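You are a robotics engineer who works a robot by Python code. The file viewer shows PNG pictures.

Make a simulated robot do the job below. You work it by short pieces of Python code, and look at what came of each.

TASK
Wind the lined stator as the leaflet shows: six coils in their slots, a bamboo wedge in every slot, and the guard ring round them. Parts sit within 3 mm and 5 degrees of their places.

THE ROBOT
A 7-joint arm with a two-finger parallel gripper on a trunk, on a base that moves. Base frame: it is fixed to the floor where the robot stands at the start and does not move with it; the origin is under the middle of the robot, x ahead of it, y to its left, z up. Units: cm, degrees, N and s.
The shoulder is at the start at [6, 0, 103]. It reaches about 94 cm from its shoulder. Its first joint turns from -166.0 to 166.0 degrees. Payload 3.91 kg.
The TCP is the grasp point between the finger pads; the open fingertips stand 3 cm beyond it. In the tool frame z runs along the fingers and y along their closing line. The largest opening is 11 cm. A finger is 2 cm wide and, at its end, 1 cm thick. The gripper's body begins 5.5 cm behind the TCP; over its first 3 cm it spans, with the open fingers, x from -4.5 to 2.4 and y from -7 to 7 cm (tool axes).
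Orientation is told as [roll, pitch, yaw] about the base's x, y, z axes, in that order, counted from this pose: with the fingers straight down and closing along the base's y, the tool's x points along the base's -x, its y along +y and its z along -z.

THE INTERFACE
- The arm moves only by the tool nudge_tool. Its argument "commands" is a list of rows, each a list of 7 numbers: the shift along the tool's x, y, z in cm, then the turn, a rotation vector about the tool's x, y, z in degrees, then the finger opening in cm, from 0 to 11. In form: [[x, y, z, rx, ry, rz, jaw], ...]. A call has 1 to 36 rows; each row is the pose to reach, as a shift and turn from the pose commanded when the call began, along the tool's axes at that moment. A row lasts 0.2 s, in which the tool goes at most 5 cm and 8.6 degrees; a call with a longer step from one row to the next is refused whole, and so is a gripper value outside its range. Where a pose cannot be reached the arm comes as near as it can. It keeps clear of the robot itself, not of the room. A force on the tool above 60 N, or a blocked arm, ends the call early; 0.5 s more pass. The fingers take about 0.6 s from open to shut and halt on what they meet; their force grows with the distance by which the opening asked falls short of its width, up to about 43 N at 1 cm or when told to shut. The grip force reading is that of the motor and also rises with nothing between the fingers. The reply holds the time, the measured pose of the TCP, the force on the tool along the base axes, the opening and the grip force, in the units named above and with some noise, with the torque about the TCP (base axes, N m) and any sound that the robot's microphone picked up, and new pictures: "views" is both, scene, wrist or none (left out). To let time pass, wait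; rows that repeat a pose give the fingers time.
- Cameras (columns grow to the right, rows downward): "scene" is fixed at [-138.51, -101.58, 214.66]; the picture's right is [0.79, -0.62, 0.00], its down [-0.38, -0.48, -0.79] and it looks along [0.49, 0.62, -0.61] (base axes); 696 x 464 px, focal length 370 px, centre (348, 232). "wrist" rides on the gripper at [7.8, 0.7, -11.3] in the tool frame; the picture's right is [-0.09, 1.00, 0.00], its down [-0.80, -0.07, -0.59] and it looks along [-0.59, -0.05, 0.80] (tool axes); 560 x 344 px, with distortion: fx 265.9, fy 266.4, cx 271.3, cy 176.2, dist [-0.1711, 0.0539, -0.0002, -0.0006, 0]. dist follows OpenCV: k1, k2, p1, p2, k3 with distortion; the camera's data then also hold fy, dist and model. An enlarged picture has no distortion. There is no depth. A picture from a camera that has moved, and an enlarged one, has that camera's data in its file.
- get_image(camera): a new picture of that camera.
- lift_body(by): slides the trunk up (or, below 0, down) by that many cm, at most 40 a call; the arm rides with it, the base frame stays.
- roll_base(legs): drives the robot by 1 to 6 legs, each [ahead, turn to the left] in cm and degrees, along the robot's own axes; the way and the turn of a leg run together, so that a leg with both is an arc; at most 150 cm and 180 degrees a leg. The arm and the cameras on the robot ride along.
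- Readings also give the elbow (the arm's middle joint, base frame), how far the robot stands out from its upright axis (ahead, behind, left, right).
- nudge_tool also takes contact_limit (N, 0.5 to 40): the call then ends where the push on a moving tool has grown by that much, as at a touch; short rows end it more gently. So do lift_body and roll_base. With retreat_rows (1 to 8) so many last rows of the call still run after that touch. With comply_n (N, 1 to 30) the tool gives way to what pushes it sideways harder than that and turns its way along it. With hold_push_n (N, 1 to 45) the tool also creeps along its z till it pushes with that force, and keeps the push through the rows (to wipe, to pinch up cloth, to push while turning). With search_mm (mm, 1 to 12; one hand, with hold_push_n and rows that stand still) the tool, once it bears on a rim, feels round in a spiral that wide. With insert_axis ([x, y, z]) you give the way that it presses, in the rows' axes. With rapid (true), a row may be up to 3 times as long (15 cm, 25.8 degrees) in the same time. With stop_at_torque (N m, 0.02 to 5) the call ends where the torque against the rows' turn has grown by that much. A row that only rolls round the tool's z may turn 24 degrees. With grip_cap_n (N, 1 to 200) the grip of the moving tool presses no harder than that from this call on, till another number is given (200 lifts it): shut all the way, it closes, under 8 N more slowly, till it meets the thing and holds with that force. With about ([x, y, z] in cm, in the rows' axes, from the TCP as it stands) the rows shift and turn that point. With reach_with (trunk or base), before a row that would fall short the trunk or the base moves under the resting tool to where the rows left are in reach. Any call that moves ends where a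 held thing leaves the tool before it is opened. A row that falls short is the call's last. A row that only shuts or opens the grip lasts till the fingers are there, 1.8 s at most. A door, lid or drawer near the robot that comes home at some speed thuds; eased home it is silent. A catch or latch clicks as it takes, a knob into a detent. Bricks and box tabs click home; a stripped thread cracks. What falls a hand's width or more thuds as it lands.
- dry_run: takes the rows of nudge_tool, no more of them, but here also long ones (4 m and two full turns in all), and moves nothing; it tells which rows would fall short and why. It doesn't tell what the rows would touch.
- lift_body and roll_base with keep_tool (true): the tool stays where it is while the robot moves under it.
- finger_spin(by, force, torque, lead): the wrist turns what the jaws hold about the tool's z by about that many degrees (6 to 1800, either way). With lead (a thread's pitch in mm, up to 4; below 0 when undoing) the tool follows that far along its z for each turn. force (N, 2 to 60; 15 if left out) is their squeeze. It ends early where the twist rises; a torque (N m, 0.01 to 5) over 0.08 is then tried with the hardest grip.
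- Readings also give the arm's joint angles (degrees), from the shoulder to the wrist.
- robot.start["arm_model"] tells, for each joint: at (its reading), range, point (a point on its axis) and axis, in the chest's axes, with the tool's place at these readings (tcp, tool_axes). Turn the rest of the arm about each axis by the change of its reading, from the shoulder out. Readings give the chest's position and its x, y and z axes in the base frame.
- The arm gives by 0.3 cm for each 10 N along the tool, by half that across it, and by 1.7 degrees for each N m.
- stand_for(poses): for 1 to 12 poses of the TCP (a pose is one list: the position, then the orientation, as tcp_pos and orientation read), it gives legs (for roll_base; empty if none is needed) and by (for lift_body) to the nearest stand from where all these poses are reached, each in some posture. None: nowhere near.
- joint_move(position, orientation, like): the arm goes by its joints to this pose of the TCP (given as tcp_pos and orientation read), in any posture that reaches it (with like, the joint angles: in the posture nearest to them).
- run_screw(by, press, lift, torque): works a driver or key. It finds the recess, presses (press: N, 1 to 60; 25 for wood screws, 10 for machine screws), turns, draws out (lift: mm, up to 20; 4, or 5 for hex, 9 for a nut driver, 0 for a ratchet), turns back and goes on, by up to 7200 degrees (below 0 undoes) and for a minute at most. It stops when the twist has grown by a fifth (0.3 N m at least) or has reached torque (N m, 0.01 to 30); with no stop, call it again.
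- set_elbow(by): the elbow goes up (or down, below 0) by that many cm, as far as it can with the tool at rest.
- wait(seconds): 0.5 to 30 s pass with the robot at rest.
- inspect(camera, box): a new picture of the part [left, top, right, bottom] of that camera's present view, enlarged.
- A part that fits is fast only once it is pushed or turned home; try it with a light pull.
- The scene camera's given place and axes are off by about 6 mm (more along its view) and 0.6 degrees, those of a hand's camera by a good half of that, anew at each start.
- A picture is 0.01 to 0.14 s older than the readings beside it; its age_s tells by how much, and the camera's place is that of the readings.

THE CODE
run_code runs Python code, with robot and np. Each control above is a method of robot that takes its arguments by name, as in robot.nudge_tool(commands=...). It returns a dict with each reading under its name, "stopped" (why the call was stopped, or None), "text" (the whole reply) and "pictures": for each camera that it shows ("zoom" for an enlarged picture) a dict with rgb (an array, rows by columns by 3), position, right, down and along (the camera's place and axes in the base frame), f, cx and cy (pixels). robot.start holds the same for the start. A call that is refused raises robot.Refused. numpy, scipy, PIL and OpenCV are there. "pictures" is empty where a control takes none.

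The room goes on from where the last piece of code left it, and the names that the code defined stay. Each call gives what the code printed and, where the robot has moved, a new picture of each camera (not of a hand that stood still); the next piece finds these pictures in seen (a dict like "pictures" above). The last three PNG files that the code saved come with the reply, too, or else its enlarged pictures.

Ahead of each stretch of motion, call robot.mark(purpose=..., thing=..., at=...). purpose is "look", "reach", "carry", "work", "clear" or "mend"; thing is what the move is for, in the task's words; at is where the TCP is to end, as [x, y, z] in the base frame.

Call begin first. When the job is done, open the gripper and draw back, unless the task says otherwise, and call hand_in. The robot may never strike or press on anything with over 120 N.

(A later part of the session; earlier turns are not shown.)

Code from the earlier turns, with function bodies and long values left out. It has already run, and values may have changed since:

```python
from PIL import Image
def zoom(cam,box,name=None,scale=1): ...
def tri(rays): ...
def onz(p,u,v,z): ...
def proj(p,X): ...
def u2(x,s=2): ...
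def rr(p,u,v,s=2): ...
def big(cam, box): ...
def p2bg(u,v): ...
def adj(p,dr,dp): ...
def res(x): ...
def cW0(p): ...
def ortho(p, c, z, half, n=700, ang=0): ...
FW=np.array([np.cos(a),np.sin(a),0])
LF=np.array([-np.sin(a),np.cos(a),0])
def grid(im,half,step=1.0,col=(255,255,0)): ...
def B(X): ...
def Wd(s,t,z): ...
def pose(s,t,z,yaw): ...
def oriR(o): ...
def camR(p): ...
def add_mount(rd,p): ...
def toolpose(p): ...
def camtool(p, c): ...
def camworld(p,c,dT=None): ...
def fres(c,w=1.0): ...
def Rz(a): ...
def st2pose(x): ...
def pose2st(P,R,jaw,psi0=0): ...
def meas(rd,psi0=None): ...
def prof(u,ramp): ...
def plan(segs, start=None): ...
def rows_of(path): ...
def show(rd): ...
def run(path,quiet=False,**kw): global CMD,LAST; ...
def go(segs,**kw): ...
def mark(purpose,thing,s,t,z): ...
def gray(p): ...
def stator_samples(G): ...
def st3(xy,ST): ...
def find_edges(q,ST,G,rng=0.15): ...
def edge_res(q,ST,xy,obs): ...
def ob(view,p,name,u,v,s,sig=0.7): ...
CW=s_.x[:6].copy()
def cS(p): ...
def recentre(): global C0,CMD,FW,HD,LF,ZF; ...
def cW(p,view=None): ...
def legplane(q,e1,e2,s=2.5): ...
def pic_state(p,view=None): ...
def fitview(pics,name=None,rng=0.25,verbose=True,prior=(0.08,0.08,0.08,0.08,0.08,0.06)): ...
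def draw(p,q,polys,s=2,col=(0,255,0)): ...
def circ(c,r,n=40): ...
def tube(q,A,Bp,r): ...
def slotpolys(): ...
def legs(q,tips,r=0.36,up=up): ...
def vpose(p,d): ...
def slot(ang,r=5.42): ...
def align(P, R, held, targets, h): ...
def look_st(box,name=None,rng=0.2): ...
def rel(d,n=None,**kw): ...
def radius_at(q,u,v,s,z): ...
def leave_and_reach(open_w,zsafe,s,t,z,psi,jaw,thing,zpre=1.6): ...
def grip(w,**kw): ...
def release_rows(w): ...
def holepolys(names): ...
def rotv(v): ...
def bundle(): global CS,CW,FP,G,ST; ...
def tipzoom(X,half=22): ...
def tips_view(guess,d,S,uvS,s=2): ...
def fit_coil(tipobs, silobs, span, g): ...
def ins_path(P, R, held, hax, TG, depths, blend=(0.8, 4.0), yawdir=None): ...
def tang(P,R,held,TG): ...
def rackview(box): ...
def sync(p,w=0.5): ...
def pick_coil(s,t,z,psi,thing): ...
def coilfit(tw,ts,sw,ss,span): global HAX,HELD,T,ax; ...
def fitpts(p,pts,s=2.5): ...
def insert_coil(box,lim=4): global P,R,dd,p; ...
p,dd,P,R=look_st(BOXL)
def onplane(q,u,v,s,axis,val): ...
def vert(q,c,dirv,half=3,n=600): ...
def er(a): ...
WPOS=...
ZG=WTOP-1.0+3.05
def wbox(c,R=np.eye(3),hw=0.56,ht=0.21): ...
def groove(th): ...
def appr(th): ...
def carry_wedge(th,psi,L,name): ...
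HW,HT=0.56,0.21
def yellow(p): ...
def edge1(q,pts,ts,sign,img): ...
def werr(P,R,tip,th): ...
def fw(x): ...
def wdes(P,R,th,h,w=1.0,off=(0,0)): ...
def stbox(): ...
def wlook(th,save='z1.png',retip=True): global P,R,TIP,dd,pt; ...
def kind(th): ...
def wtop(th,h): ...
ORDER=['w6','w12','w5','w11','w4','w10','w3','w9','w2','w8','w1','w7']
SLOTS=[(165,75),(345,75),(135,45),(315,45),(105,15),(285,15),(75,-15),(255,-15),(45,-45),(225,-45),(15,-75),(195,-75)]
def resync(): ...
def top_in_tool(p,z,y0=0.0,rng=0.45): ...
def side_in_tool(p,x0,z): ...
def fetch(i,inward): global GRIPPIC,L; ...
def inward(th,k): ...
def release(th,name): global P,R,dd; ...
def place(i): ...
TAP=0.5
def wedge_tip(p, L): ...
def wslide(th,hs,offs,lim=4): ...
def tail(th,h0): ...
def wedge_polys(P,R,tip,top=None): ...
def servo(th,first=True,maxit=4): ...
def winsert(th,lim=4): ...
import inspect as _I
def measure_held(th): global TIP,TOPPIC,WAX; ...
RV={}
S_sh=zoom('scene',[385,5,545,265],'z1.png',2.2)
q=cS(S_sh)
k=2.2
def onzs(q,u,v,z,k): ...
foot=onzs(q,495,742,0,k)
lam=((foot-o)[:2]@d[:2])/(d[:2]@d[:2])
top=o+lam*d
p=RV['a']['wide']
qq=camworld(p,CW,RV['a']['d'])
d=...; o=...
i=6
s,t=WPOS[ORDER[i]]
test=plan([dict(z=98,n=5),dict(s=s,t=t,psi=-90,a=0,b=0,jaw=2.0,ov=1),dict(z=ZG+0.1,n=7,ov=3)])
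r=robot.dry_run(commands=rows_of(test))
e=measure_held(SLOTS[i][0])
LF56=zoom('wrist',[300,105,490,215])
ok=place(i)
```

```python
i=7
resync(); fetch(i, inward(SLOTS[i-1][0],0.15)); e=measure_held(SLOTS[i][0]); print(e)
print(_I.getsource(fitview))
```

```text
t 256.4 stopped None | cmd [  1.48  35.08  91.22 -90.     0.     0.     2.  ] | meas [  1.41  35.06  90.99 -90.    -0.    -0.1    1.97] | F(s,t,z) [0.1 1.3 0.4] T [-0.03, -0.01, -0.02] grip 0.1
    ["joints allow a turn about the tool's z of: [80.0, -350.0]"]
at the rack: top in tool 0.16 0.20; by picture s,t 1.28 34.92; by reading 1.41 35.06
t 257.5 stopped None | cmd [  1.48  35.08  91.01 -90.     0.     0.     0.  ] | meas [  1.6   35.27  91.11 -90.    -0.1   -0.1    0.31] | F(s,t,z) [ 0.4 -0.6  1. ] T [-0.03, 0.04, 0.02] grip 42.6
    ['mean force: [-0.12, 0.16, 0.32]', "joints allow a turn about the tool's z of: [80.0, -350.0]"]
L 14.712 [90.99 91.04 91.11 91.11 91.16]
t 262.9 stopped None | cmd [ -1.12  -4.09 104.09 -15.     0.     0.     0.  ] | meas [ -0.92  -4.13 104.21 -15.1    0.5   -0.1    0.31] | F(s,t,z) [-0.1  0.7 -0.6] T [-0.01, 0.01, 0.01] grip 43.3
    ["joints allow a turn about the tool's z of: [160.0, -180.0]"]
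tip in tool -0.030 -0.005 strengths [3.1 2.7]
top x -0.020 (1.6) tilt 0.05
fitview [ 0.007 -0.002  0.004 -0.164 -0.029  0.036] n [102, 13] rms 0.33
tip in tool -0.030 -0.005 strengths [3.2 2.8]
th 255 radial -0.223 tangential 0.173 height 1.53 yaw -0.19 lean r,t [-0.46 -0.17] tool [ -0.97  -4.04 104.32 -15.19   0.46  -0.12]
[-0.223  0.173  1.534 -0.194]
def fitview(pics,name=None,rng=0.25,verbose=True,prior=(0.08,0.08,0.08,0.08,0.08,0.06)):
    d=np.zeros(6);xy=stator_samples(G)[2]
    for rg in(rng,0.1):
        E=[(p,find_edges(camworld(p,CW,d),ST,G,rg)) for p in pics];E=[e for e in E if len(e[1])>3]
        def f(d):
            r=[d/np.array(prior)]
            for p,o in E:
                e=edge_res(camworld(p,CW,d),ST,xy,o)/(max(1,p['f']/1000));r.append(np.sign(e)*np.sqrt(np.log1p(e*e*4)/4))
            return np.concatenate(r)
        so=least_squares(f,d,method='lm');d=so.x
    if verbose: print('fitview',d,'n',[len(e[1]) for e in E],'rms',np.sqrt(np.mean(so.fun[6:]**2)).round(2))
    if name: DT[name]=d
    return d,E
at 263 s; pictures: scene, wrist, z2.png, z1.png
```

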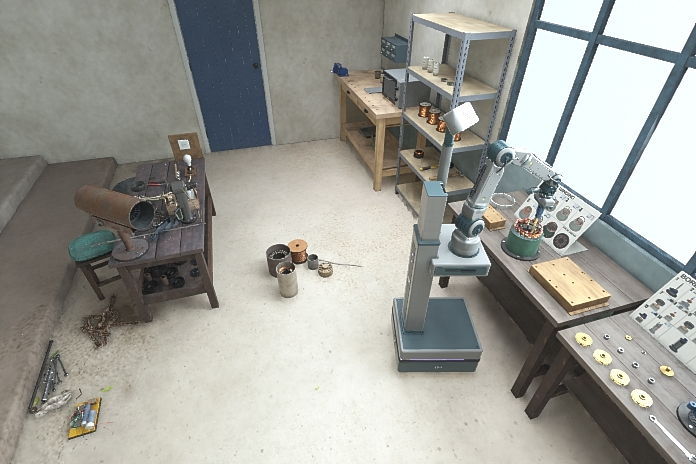

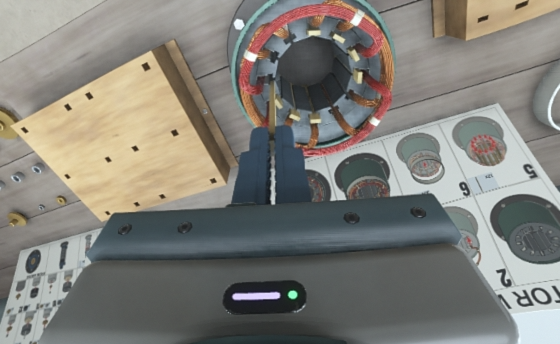

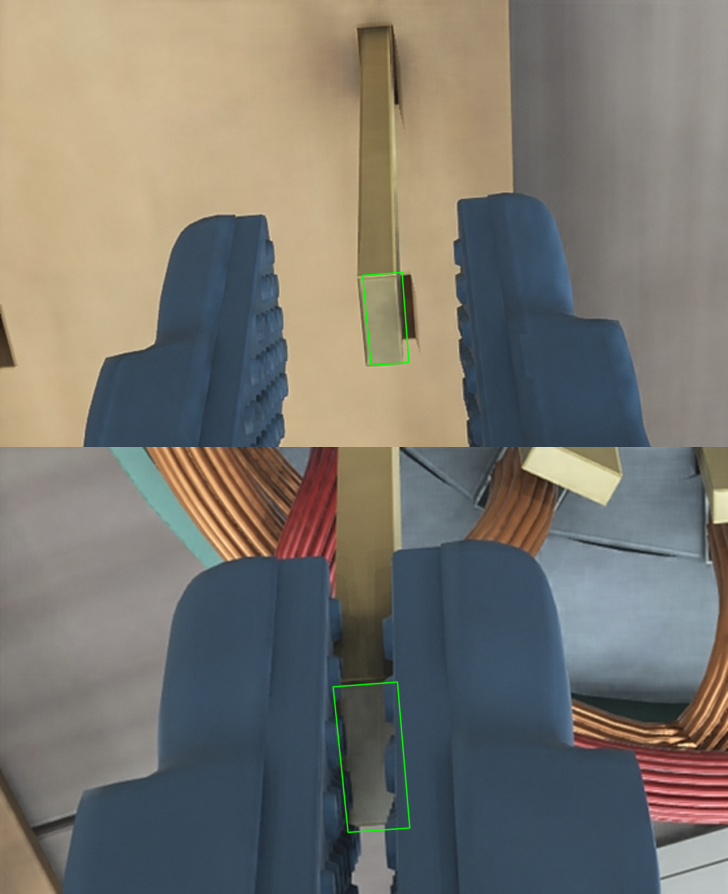

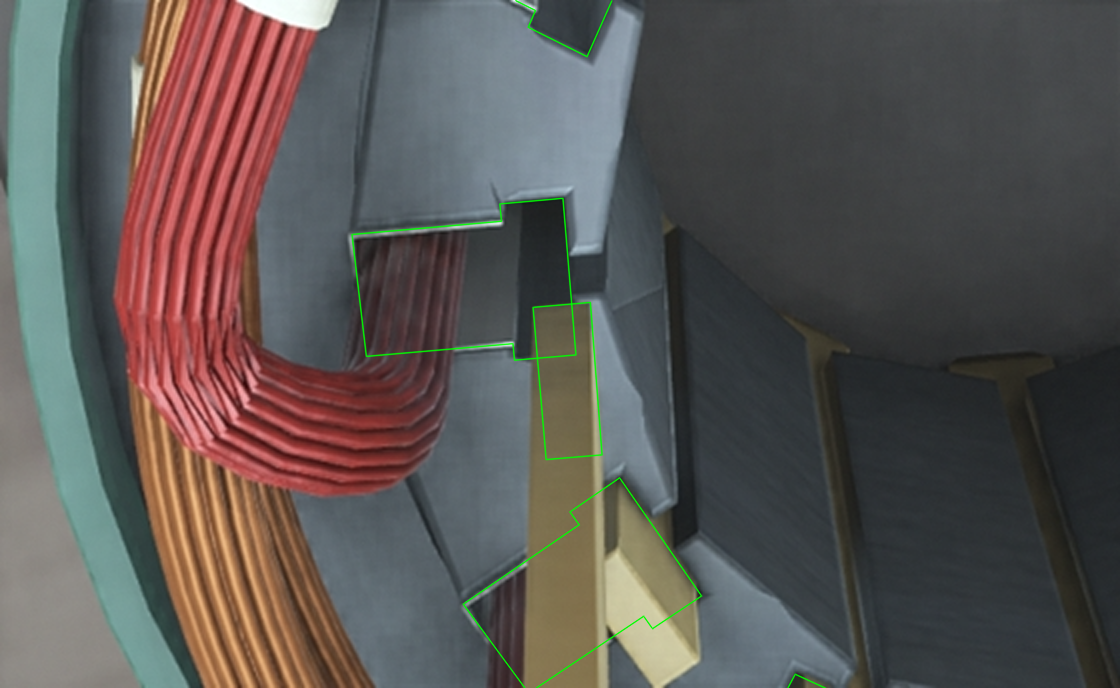

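```python
LF7=zoom('wrist',[325,125,455,205])
Image.fromarray(LF7['rgb']).rotate(180).resize((1400,860),Image.LANCZOS).save('z2.png')
ok=place(i); print(ok)
```

```text
fitview [-0.018  0.034  0.04  -0.09  -0.097 -0.076] n [96, 8] rms 0.33
tip in tool -0.025 0.005 strengths [1.8 2.4]
th 255 radial 0.101 tangential -0.183 height 0.43 yaw 0.23 lean r,t [0.04 0.32] tool [ -1.31  -4.43 103.22 -14.77  -0.04   0.36]
fitview [ 0.003 -0.027  0.038  0.104 -0.11   0.089] n [99, 7] rms 0.35
tip in tool -0.025 0.010 strengths [1.7 2.8]
th 255 radial 0.020 tangential 0.026 height 0.09 yaw 0.22 lean r,t [-0.    0.39] tool [ -1.06  -4.41 102.88 -14.78   0.     0.44]
t 269.0 stopped None | cmd [ -1.33  -4.43  95.88 -15.03  -0.46  -0.22   0.  ] | meas [ -1.12  -4.28  96.13 -15.    -0.1   -0.2    0.31] | F(s,t,z) [-0.  -0.2  0.1] T [0.01, 0.03, -0.03] grip 43.1
    ["joints allow a turn about the tool's z of: [220.0, -190.0]"]
fitview [-0.     0.011  0.07  -0.044 -0.03  -0.022] n [70, 14] rms 0.37
th 255 radial -0.001 tangential 0.051 height -6.65 yaw 0.05 lean r,t [-0.06 -0.15] tool [ -1.16  -4.34  96.14 -14.95   0.07  -0.1 ]
t 269.6 stopped None | cmd [ -1.14  -4.31  96.13 -14.98  -0.46  -0.22   0.8 ] | meas [ -1.11  -4.26  96.11 -15.1   -0.1   -0.1    0.79] | F(s,t,z) [-0.3 -0.9  0.3] T [-0.02, 0.02, -0.02] grip 0.1
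    ['mean force: [-0.12, 0.21, -0.17]', "joints allow a turn about the tool's z of: [220.0, -190.0]"]
fitview [ 0.    -0.01  -0.018  0.088  0.    -0.011] n [73] rms 0.32
True
at 270 s; pictures: scene, wrist, z2.png, z1.png, z3.png
```

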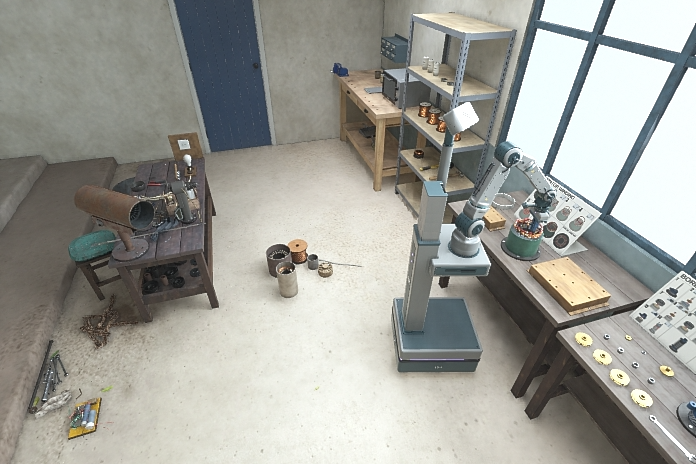

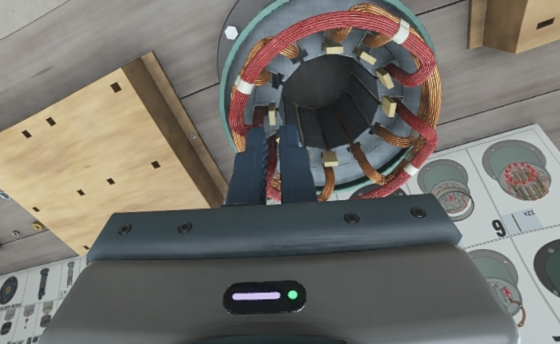

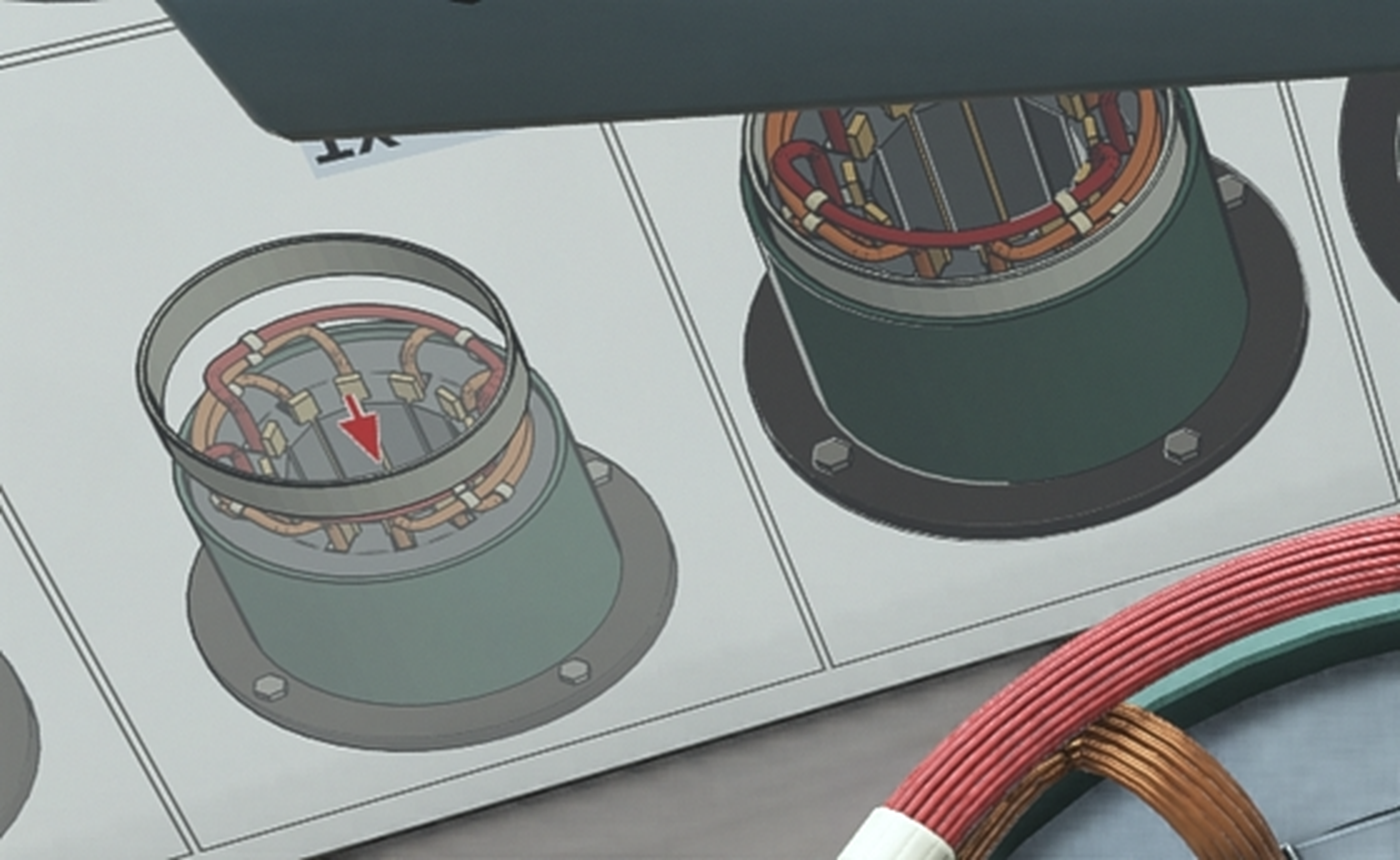

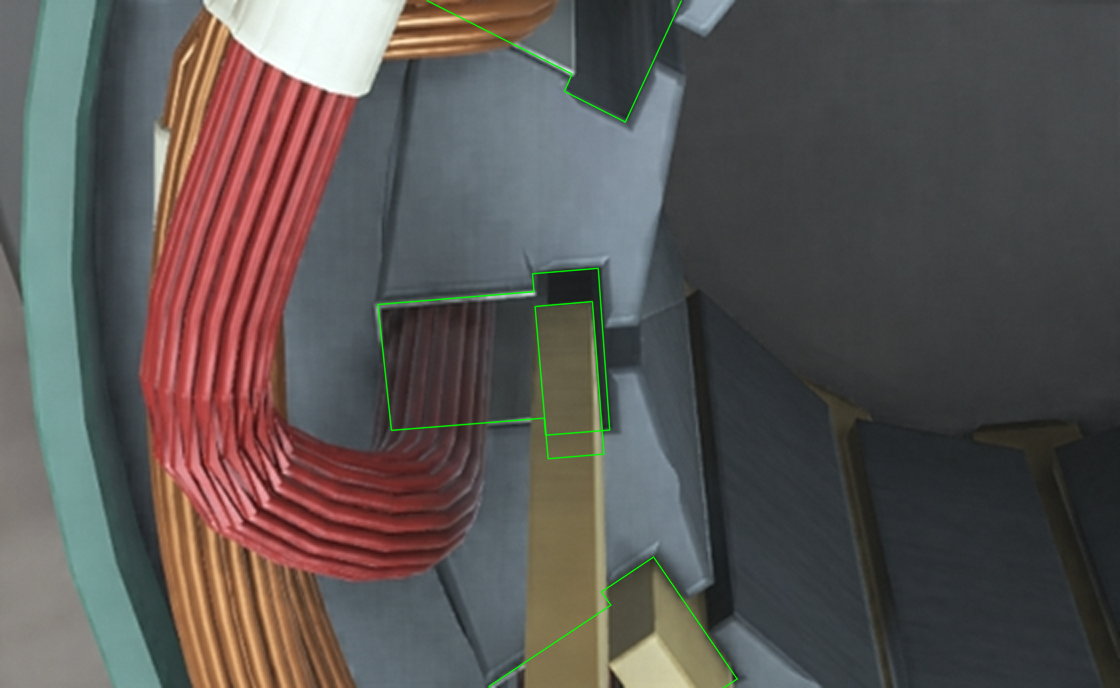

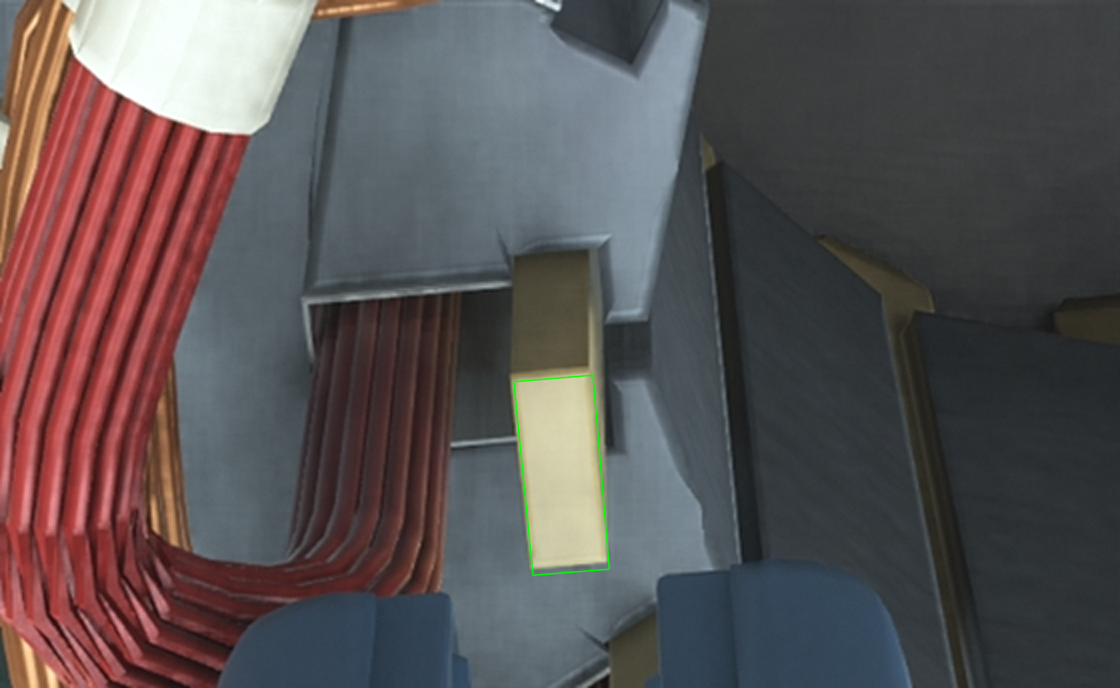

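```python
i=8
resync(); fetch(i, inward(SLOTS[i-1][0],0.15)); e=measure_held(SLOTS[i][0]); print(e)
```

```text
t 274.7 stopped None | cmd [ -5.53  39.28  91.22 -90.     0.     0.     2.  ] | meas [ -5.63  39.07  91.09 -90.1   -0.2   -0.1    2.  ] | F(s,t,z) [-0.7 -0.2 -0.7] T [0.05, -0.01, -0.02] grip 0.2
    ["joints allow a turn about the tool's z of: [80.0, -360.0]"]
at the rack: top in tool 0.20 0.19; by picture s,t -5.72 39.08; by reading -5.63 39.07
t 275.8 stopped None | cmd [ -5.53  39.28  91.05 -90.1    0.     0.     0.  ] | meas [ -5.45  39.18  90.99 -90.1   -0.2   -0.2    0.3 ] | F(s,t,z) [-0.  -0.2  0.6] T [0.0, -0.04, 0.0] grip 43.3
    ['mean force: [-0.13, 0.05, 0.0]', "joints allow a turn about the tool's z of: [80.0, -360.0]"]
L 14.645 [91.09 91.01 90.87 90.99 91.12]
t 281.3 stopped None | cmd [  3.06   2.97 104.02 -45.     0.     0.     0.  ] | meas [  3.15   3.16 104.01 -45.1    0.2   -0.4    0.3 ] | F(s,t,z) [-0.1 -0.6  0.1] T [-0.01, -0.04, 0.01] grip 42.9
    ["joints allow a turn about the tool's z of: [180.0, -220.0]"]
tip in tool -0.105 -0.155 strengths [1.3 2.2]
top x 0.020 (3.0) tilt 0.59
fitview [-0.002 -0.002  0.004  0.083 -0.04  -0.025] n [103, 12] rms 0.33
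tip in tool -0.105 -0.155 strengths [1.1 2.1]
th 45 radial -0.207 tangential -0.172 height 1.44 yaw -0.06 lean r,t [0.36 0.9 ] tool [  3.2    3.22 104.17 -45.05   0.36  -0.31]
[-0.207 -0.172  1.445 -0.056]
at 281 s; pictures: scene, wrist, z2.png, z1.png
```

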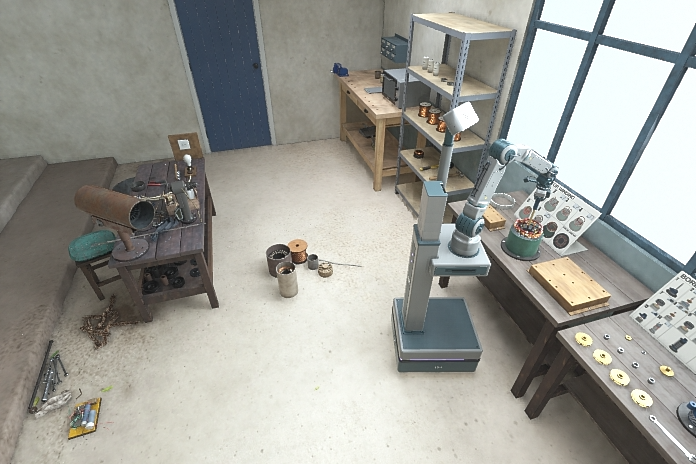

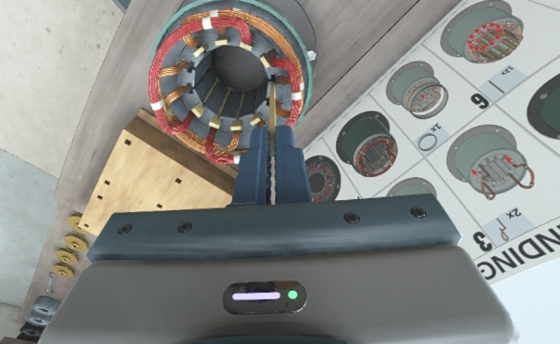

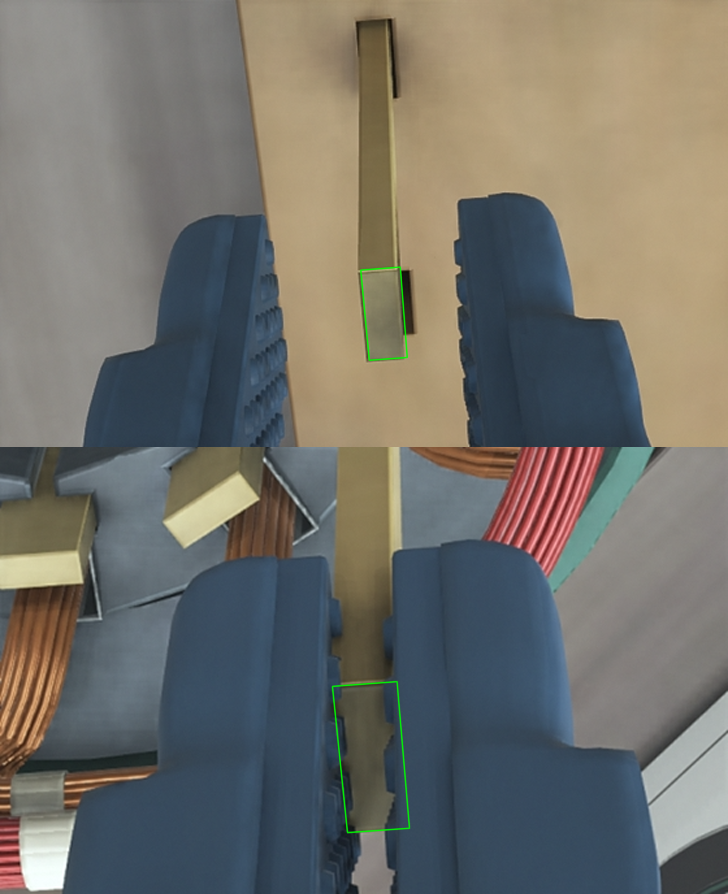

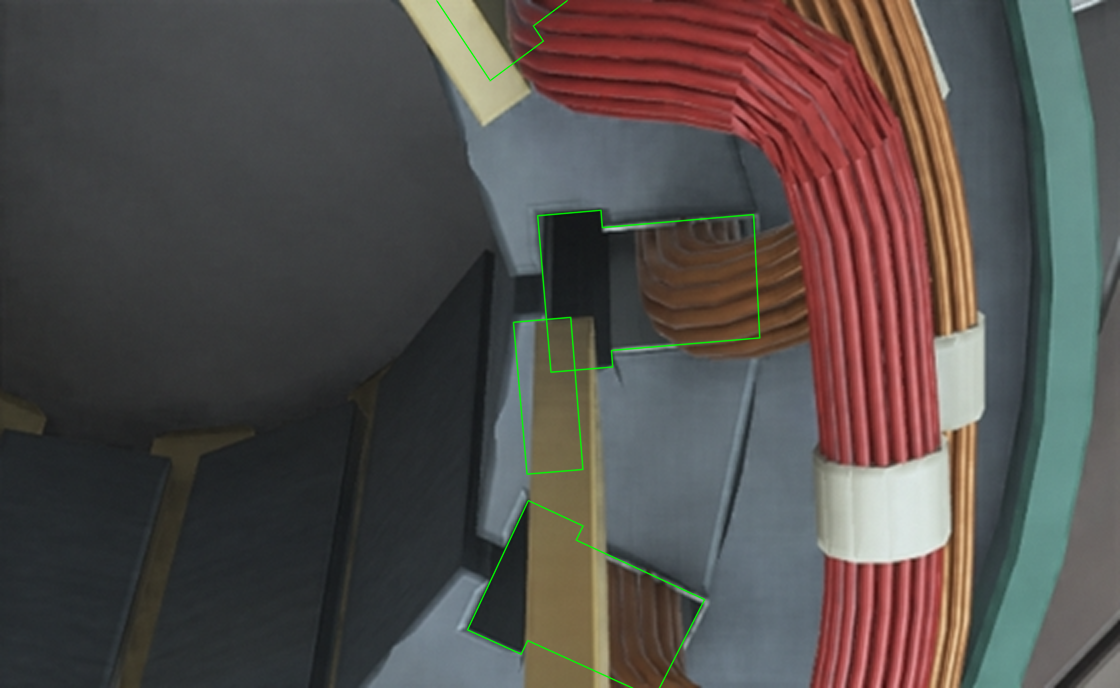

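```python
def wedge_tip(p,L):
    # the edge that the hand camera sees is where the point begins, TAP above the wedge's end
    q=camtool(p,CW);img=yellow(p);ts=np.arange(-0.45,0.4501,0.005);o=np.ones_like(ts);y0=-0.005;Ls=L-TAP
    c,gc=edge1(q,[np.c_[HW+ts,(y0+y)*o,Ls*o] for y in(-0.12,-0.06,0,0.06,0.12)],ts,-1,img);x0=c
    tl=np.arange(-0.06,0.0601,0.005);ol=np.ones_like(tl)
    a,ga=edge1(q,[np.c_[(x0+HW)*ol,-HT+y0+tl,z*ol] for z in Ls-np.array([0.3,0.6,0.9,1.2,1.5,1.8])],tl,1,img)
    y0+=a
    print('tip in tool %.3f %.3f strengths'%(x0,y0),np.round([ga,gc],1))
    return np.array([x0,y0,L])
e=measure_held(SLOTS[i][0]); print(e)
```

```text
tip in tool -0.115 0.010 strengths [1.2 2.9]
top x 0.020 (3.0) tilt 0.63
fitview [-0.002 -0.     0.007  0.083 -0.037 -0.02 ] n [97, 12] rms 0.32
tip in tool -0.110 -0.000 strengths [1.2 2.6]
th 45 radial -0.051 tangential -0.175 height 1.45 yaw -0.05 lean r,t [0.36 0.95] tool [  3.2    3.22 104.17 -45.05   0.36  -0.31]
[-0.051 -0.175  1.449 -0.052]
at 281 s; pictures: z2.png, z1.png
```

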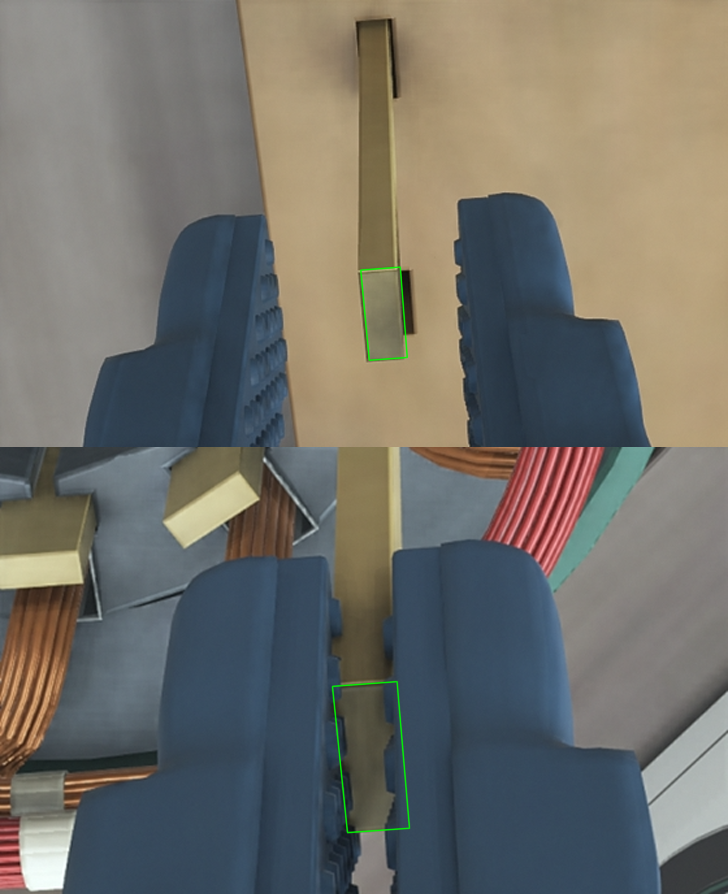

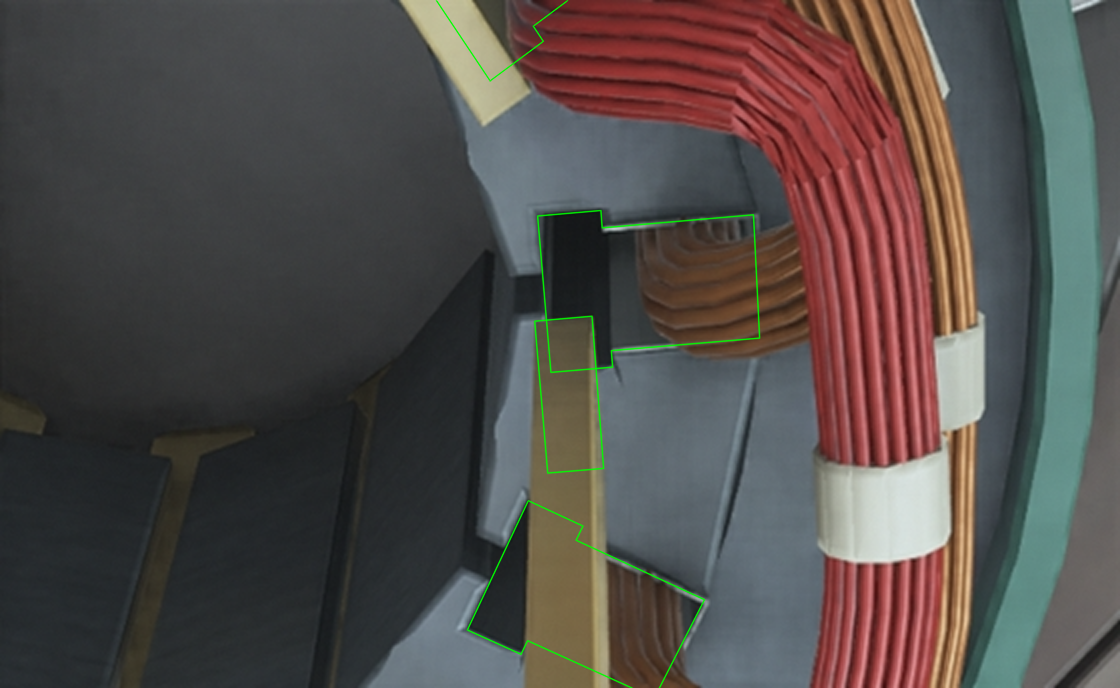

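```python
LF8=zoom('wrist',[300,95,420,215])
Image.fromarray(LF8['rgb']).rotate(180).resize((1400,860),Image.LANCZOS).save('z2.png')
ok=place(i); print(ok)
```

```text
fitview [ 0.001  0.005  0.012  0.009 -0.054 -0.046] n [93, 6] rms 0.32
tip in tool -0.115 -0.000 strengths [2.5 2.5]
th 45 radial -0.033 tangential -0.061 height 0.43 yaw 0.11 lean r,t [0.12 0.04] tool [  3.25   3.11 103.15 -44.89   0.12   0.59]
fitview [-0.004  0.009 -0.007 -0.036 -0.027  0.007] n [104, 5] rms 0.33
tip in tool -0.115 -0.005 strengths [2.3 2.4]
th 45 radial 0.062 tangential -0.014 height 0.17 yaw 0.09 lean r,t [ 0.06 -0.02] tool [  3.29   3.19 102.9  -44.91   0.06   0.65]
t 287.7 stopped None | cmd [  3.07   2.98  94.51 -45.04  -0.41   0.93   0.  ] | meas [  3.26   3.07  94.51 -44.9   -0.2    0.8    0.3 ] | F(s,t,z) [0.8 0.5 0.4] T [-0.06, 0.02, 0.0] grip 42.9
    ["joints allow a turn about the tool's z of: [180.0, -280.0]"]
fitview [-0.017  0.001 -0.008 -0.004 -0.057  0.034] n [45] rms 0.38
th 45 radial -0.027 tangential 0.045 height -8.08 yaw -0.01 lean r,t [-0.13 -0.34] tool [  3.21   3.08  94.64 -45.01  -0.13   0.98]
t 288.5 stopped None | cmd [  3.15   2.99  94.58 -44.96  -0.41   0.93   0.8 ] | meas [  3.22   3.05  94.71 -44.9   -0.2    0.8    0.8 ] | F(s,t,z) [-0.2  1.2  1. ] T [0.0, 0.0, 0.03] grip 0.1
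    ["joints allow a turn about the tool's z of: [180.0, -280.0]"]
fitview [-0.016 -0.003 -0.031  0.057 -0.083  0.017] n [52] rms 0.38
True
at 289 s; pictures: scene, wrist, z2.png, z1.png, z3.png
```

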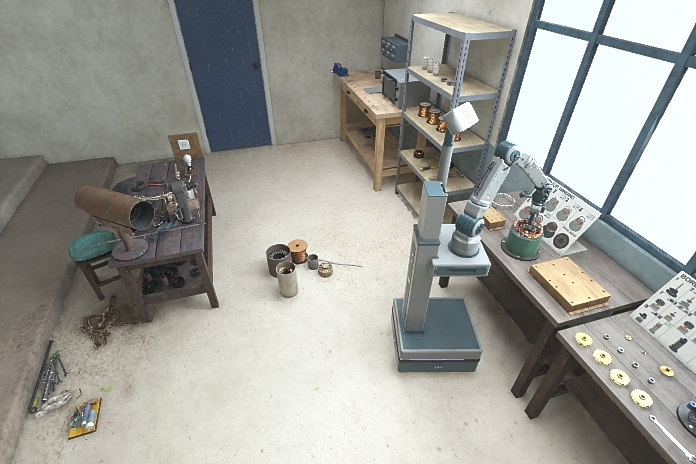

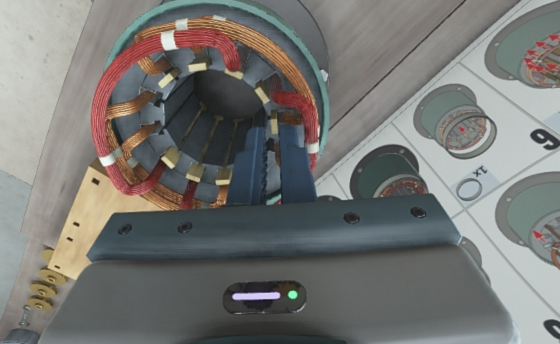

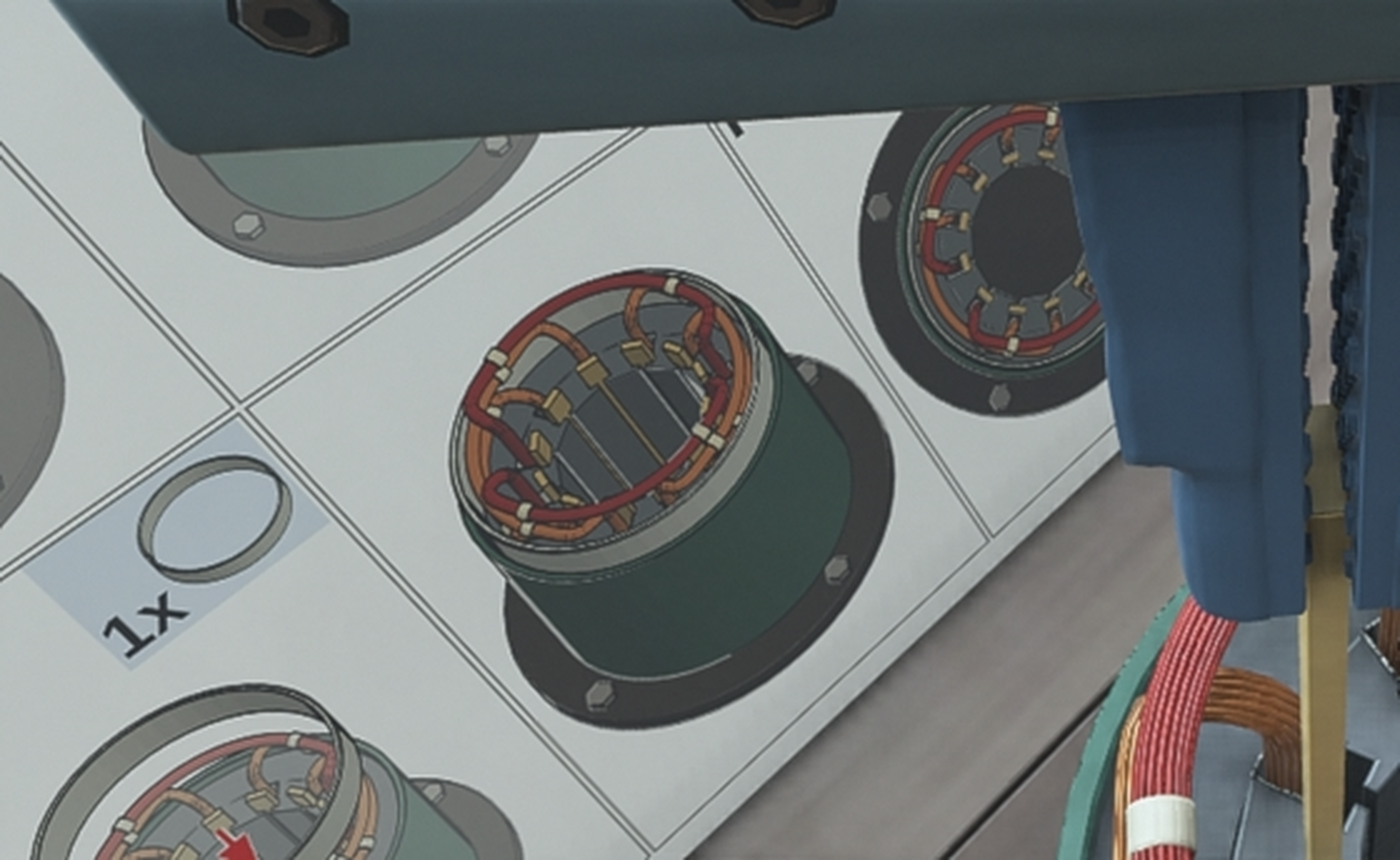

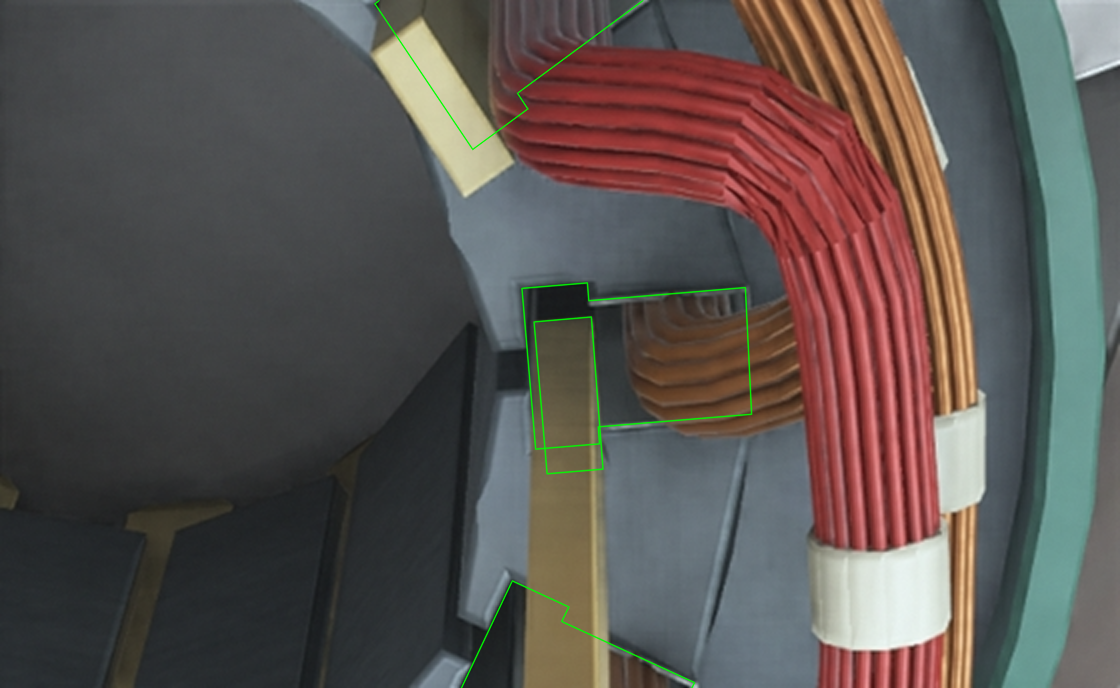

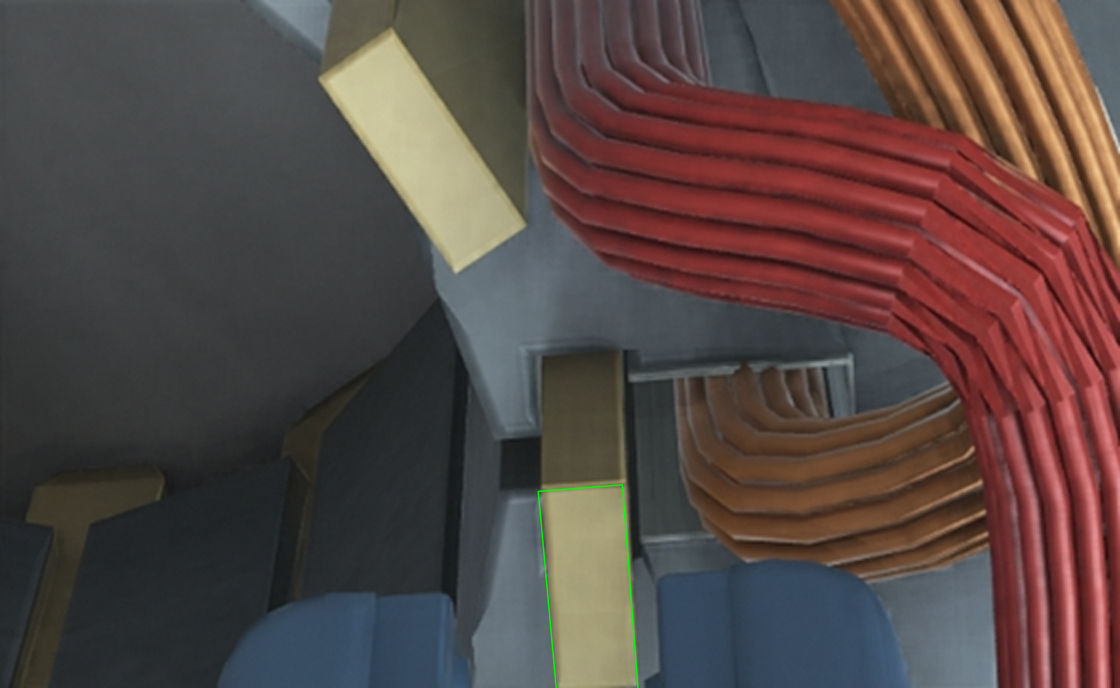

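```python
i=9
resync(); fetch(i, inward(SLOTS[i-1][0],0.15)); e=measure_held(SLOTS[i][0]); print(e)
```

```text
t 292.8 stopped None | cmd [  1.48  39.28  91.22 -90.     0.     0.     2.  ] | meas [  1.15  39.29  91.1  -89.9    0.1    0.     1.97] | F(s,t,z) [ 0.3  0.7 -0.3] T [0.05, 0.02, -0.02] grip 0.0
    ["joints allow a turn about the tool's z of: [80.0, -340.0]"]
at the rack: top in tool 0.07 0.31; by picture s,t 1.17 39.22; by reading 1.15 39.29
t 293.9 stopped None | cmd [  1.48  39.28  91.12 -89.9    0.     0.     0.  ] | meas [  1.59  39.24  91.08 -89.9    0.1    0.     0.3 ] | F(s,t,z) [0.2 0.1 0.2] T [0.02, 0.02, -0.01] grip 42.7
    ['mean force: [-0.21, 0.07, -0.21]', "joints allow a turn about the tool's z of: [80.0, -340.0]"]
L 14.718 [91.1  91.14 91.07 91.08 91.05]
t 299.3 stopped None | cmd [ -3.06  -2.97 104.1  -45.     0.     0.     0.  ] | meas [ -2.79  -2.97 104.22 -45.3    0.2   -0.2    0.3 ] | F(s,t,z) [ 0.1  0.  -0.4] T [0.04, 0.0, 0.03] grip 43.1
    ["joints allow a turn about the tool's z of: [130.0, -210.0]"]
tip in tool 0.015 -0.005 strengths [3.6 3.8]
top x 0.015 (2.2) tilt -0.00
fitview [-0.002 -0.006 -0.007  0.031 -0.068 -0.012] n [81, 13] rms 0.25
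tip in tool 0.015 -0.005 strengths [3.6 3.9]
th 225 radial -0.323 tangential 0.109 height 1.51 yaw -0.28 lean r,t [-0.39 -0.1 ] tool [ -2.81  -2.95 104.3  -45.28   0.39  -0.11]
[-0.323  0.109  1.506 -0.279]
at 299 s; pictures: scene, wrist, z2.png, z1.png
```

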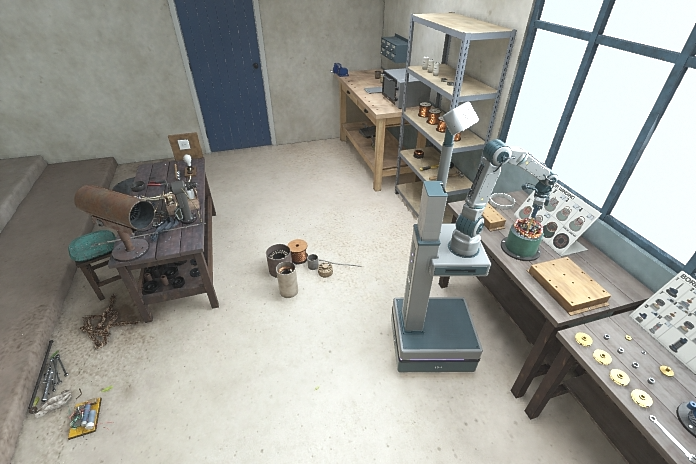

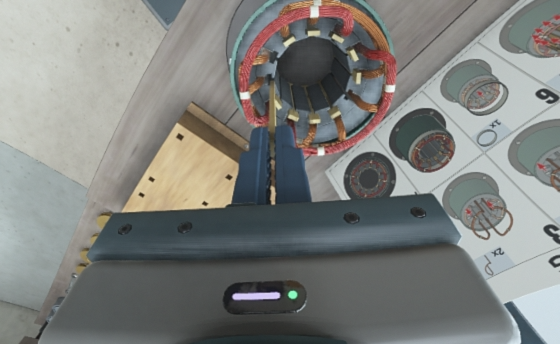

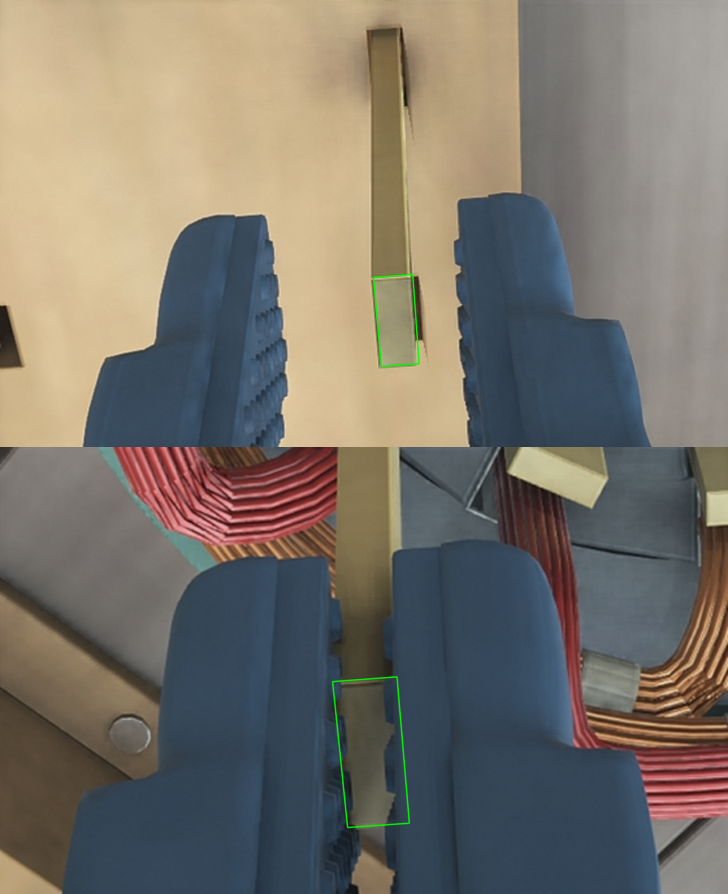

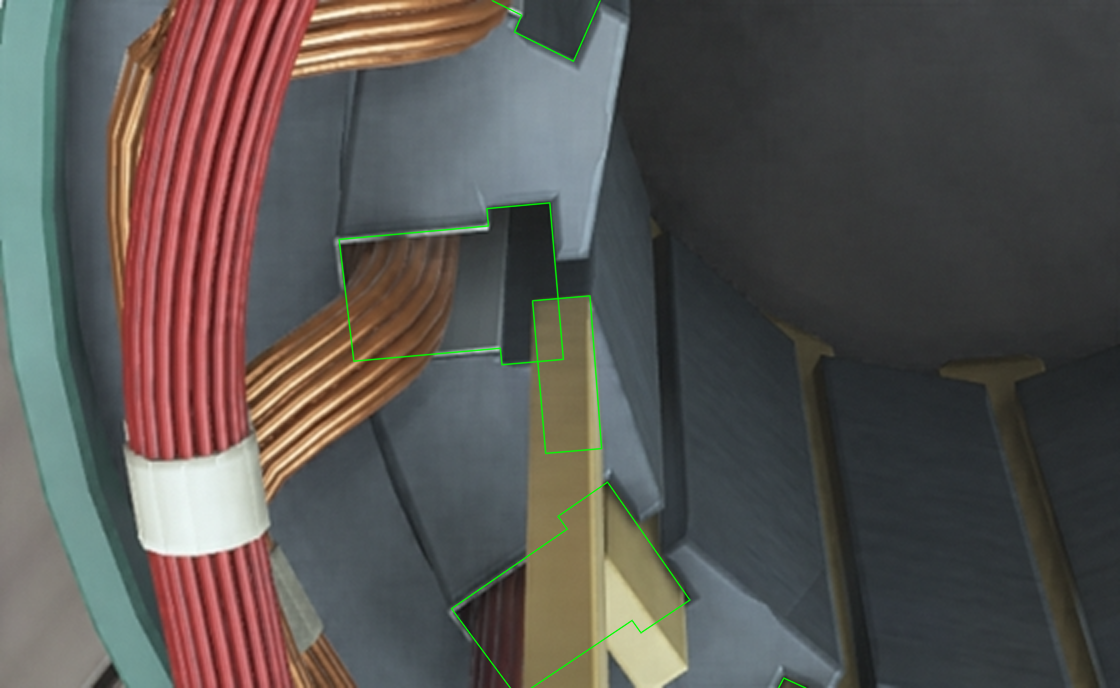

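```python
LF9=zoom('wrist',[335,100,465,205])
Image.fromarray(LF9['rgb']).rotate(180).resize((1400,860),Image.LANCZOS).save('z2.png')
ok=place(i); print(ok)
```

```text
fitview [-0.001 -0.017  0.017  0.008 -0.045  0.052] n [70, 11] rms 0.3
tip in tool 0.015 -0.000 strengths [2.  2.8]
th 225 radial 0.091 tangential -0.045 height 0.18 yaw 0.22 lean r,t [0.05 0.13] tool [ -3.25  -3.26 102.98 -44.78  -0.05   0.13]
t 305.4 stopped None | cmd [ -3.38  -3.19  94.64 -44.94  -0.34  -0.02   0.  ] | meas [ -3.09  -3.24  94.77 -44.8   -0.2   -0.3    0.3 ] | F(s,t,z) [-1.4 -1.8 -1.2] T [-0.1, 0.09, -0.01] grip 43.6
    ["joints allow a turn about the tool's z of: [190.0, -220.0]"]
fitview [-0.008 -0.005 -0.008  0.03  -0.168 -0.015] n [51, 11] rms 0.33
th 225 radial -0.061 tangential 0.022 height -8.02 yaw 0.18 lean r,t [ 0.06 -0.19] tool [ -3.16  -3.14  94.77 -44.82  -0.06  -0.19]
t 306.1 stopped None | cmd [ -3.04  -3.11  94.77 -44.81  -0.34  -0.02   0.8 ] | meas [ -3.1   -2.99  94.73 -44.8   -0.2   -0.2    0.76] | F(s,t,z) [-0.7 -0.1  0.5] T [-0.02, 0.0, 0.01] grip 0.0
    ["joints allow a turn about the tool's z of: [190.0, -220.0]"]
fitview [-0.005 -0.006  0.029 -0.03  -0.058  0.013] n [56] rms 0.33
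True
at 306 s; pictures: scene, wrist, z2.png, z1.png, z3.png
```

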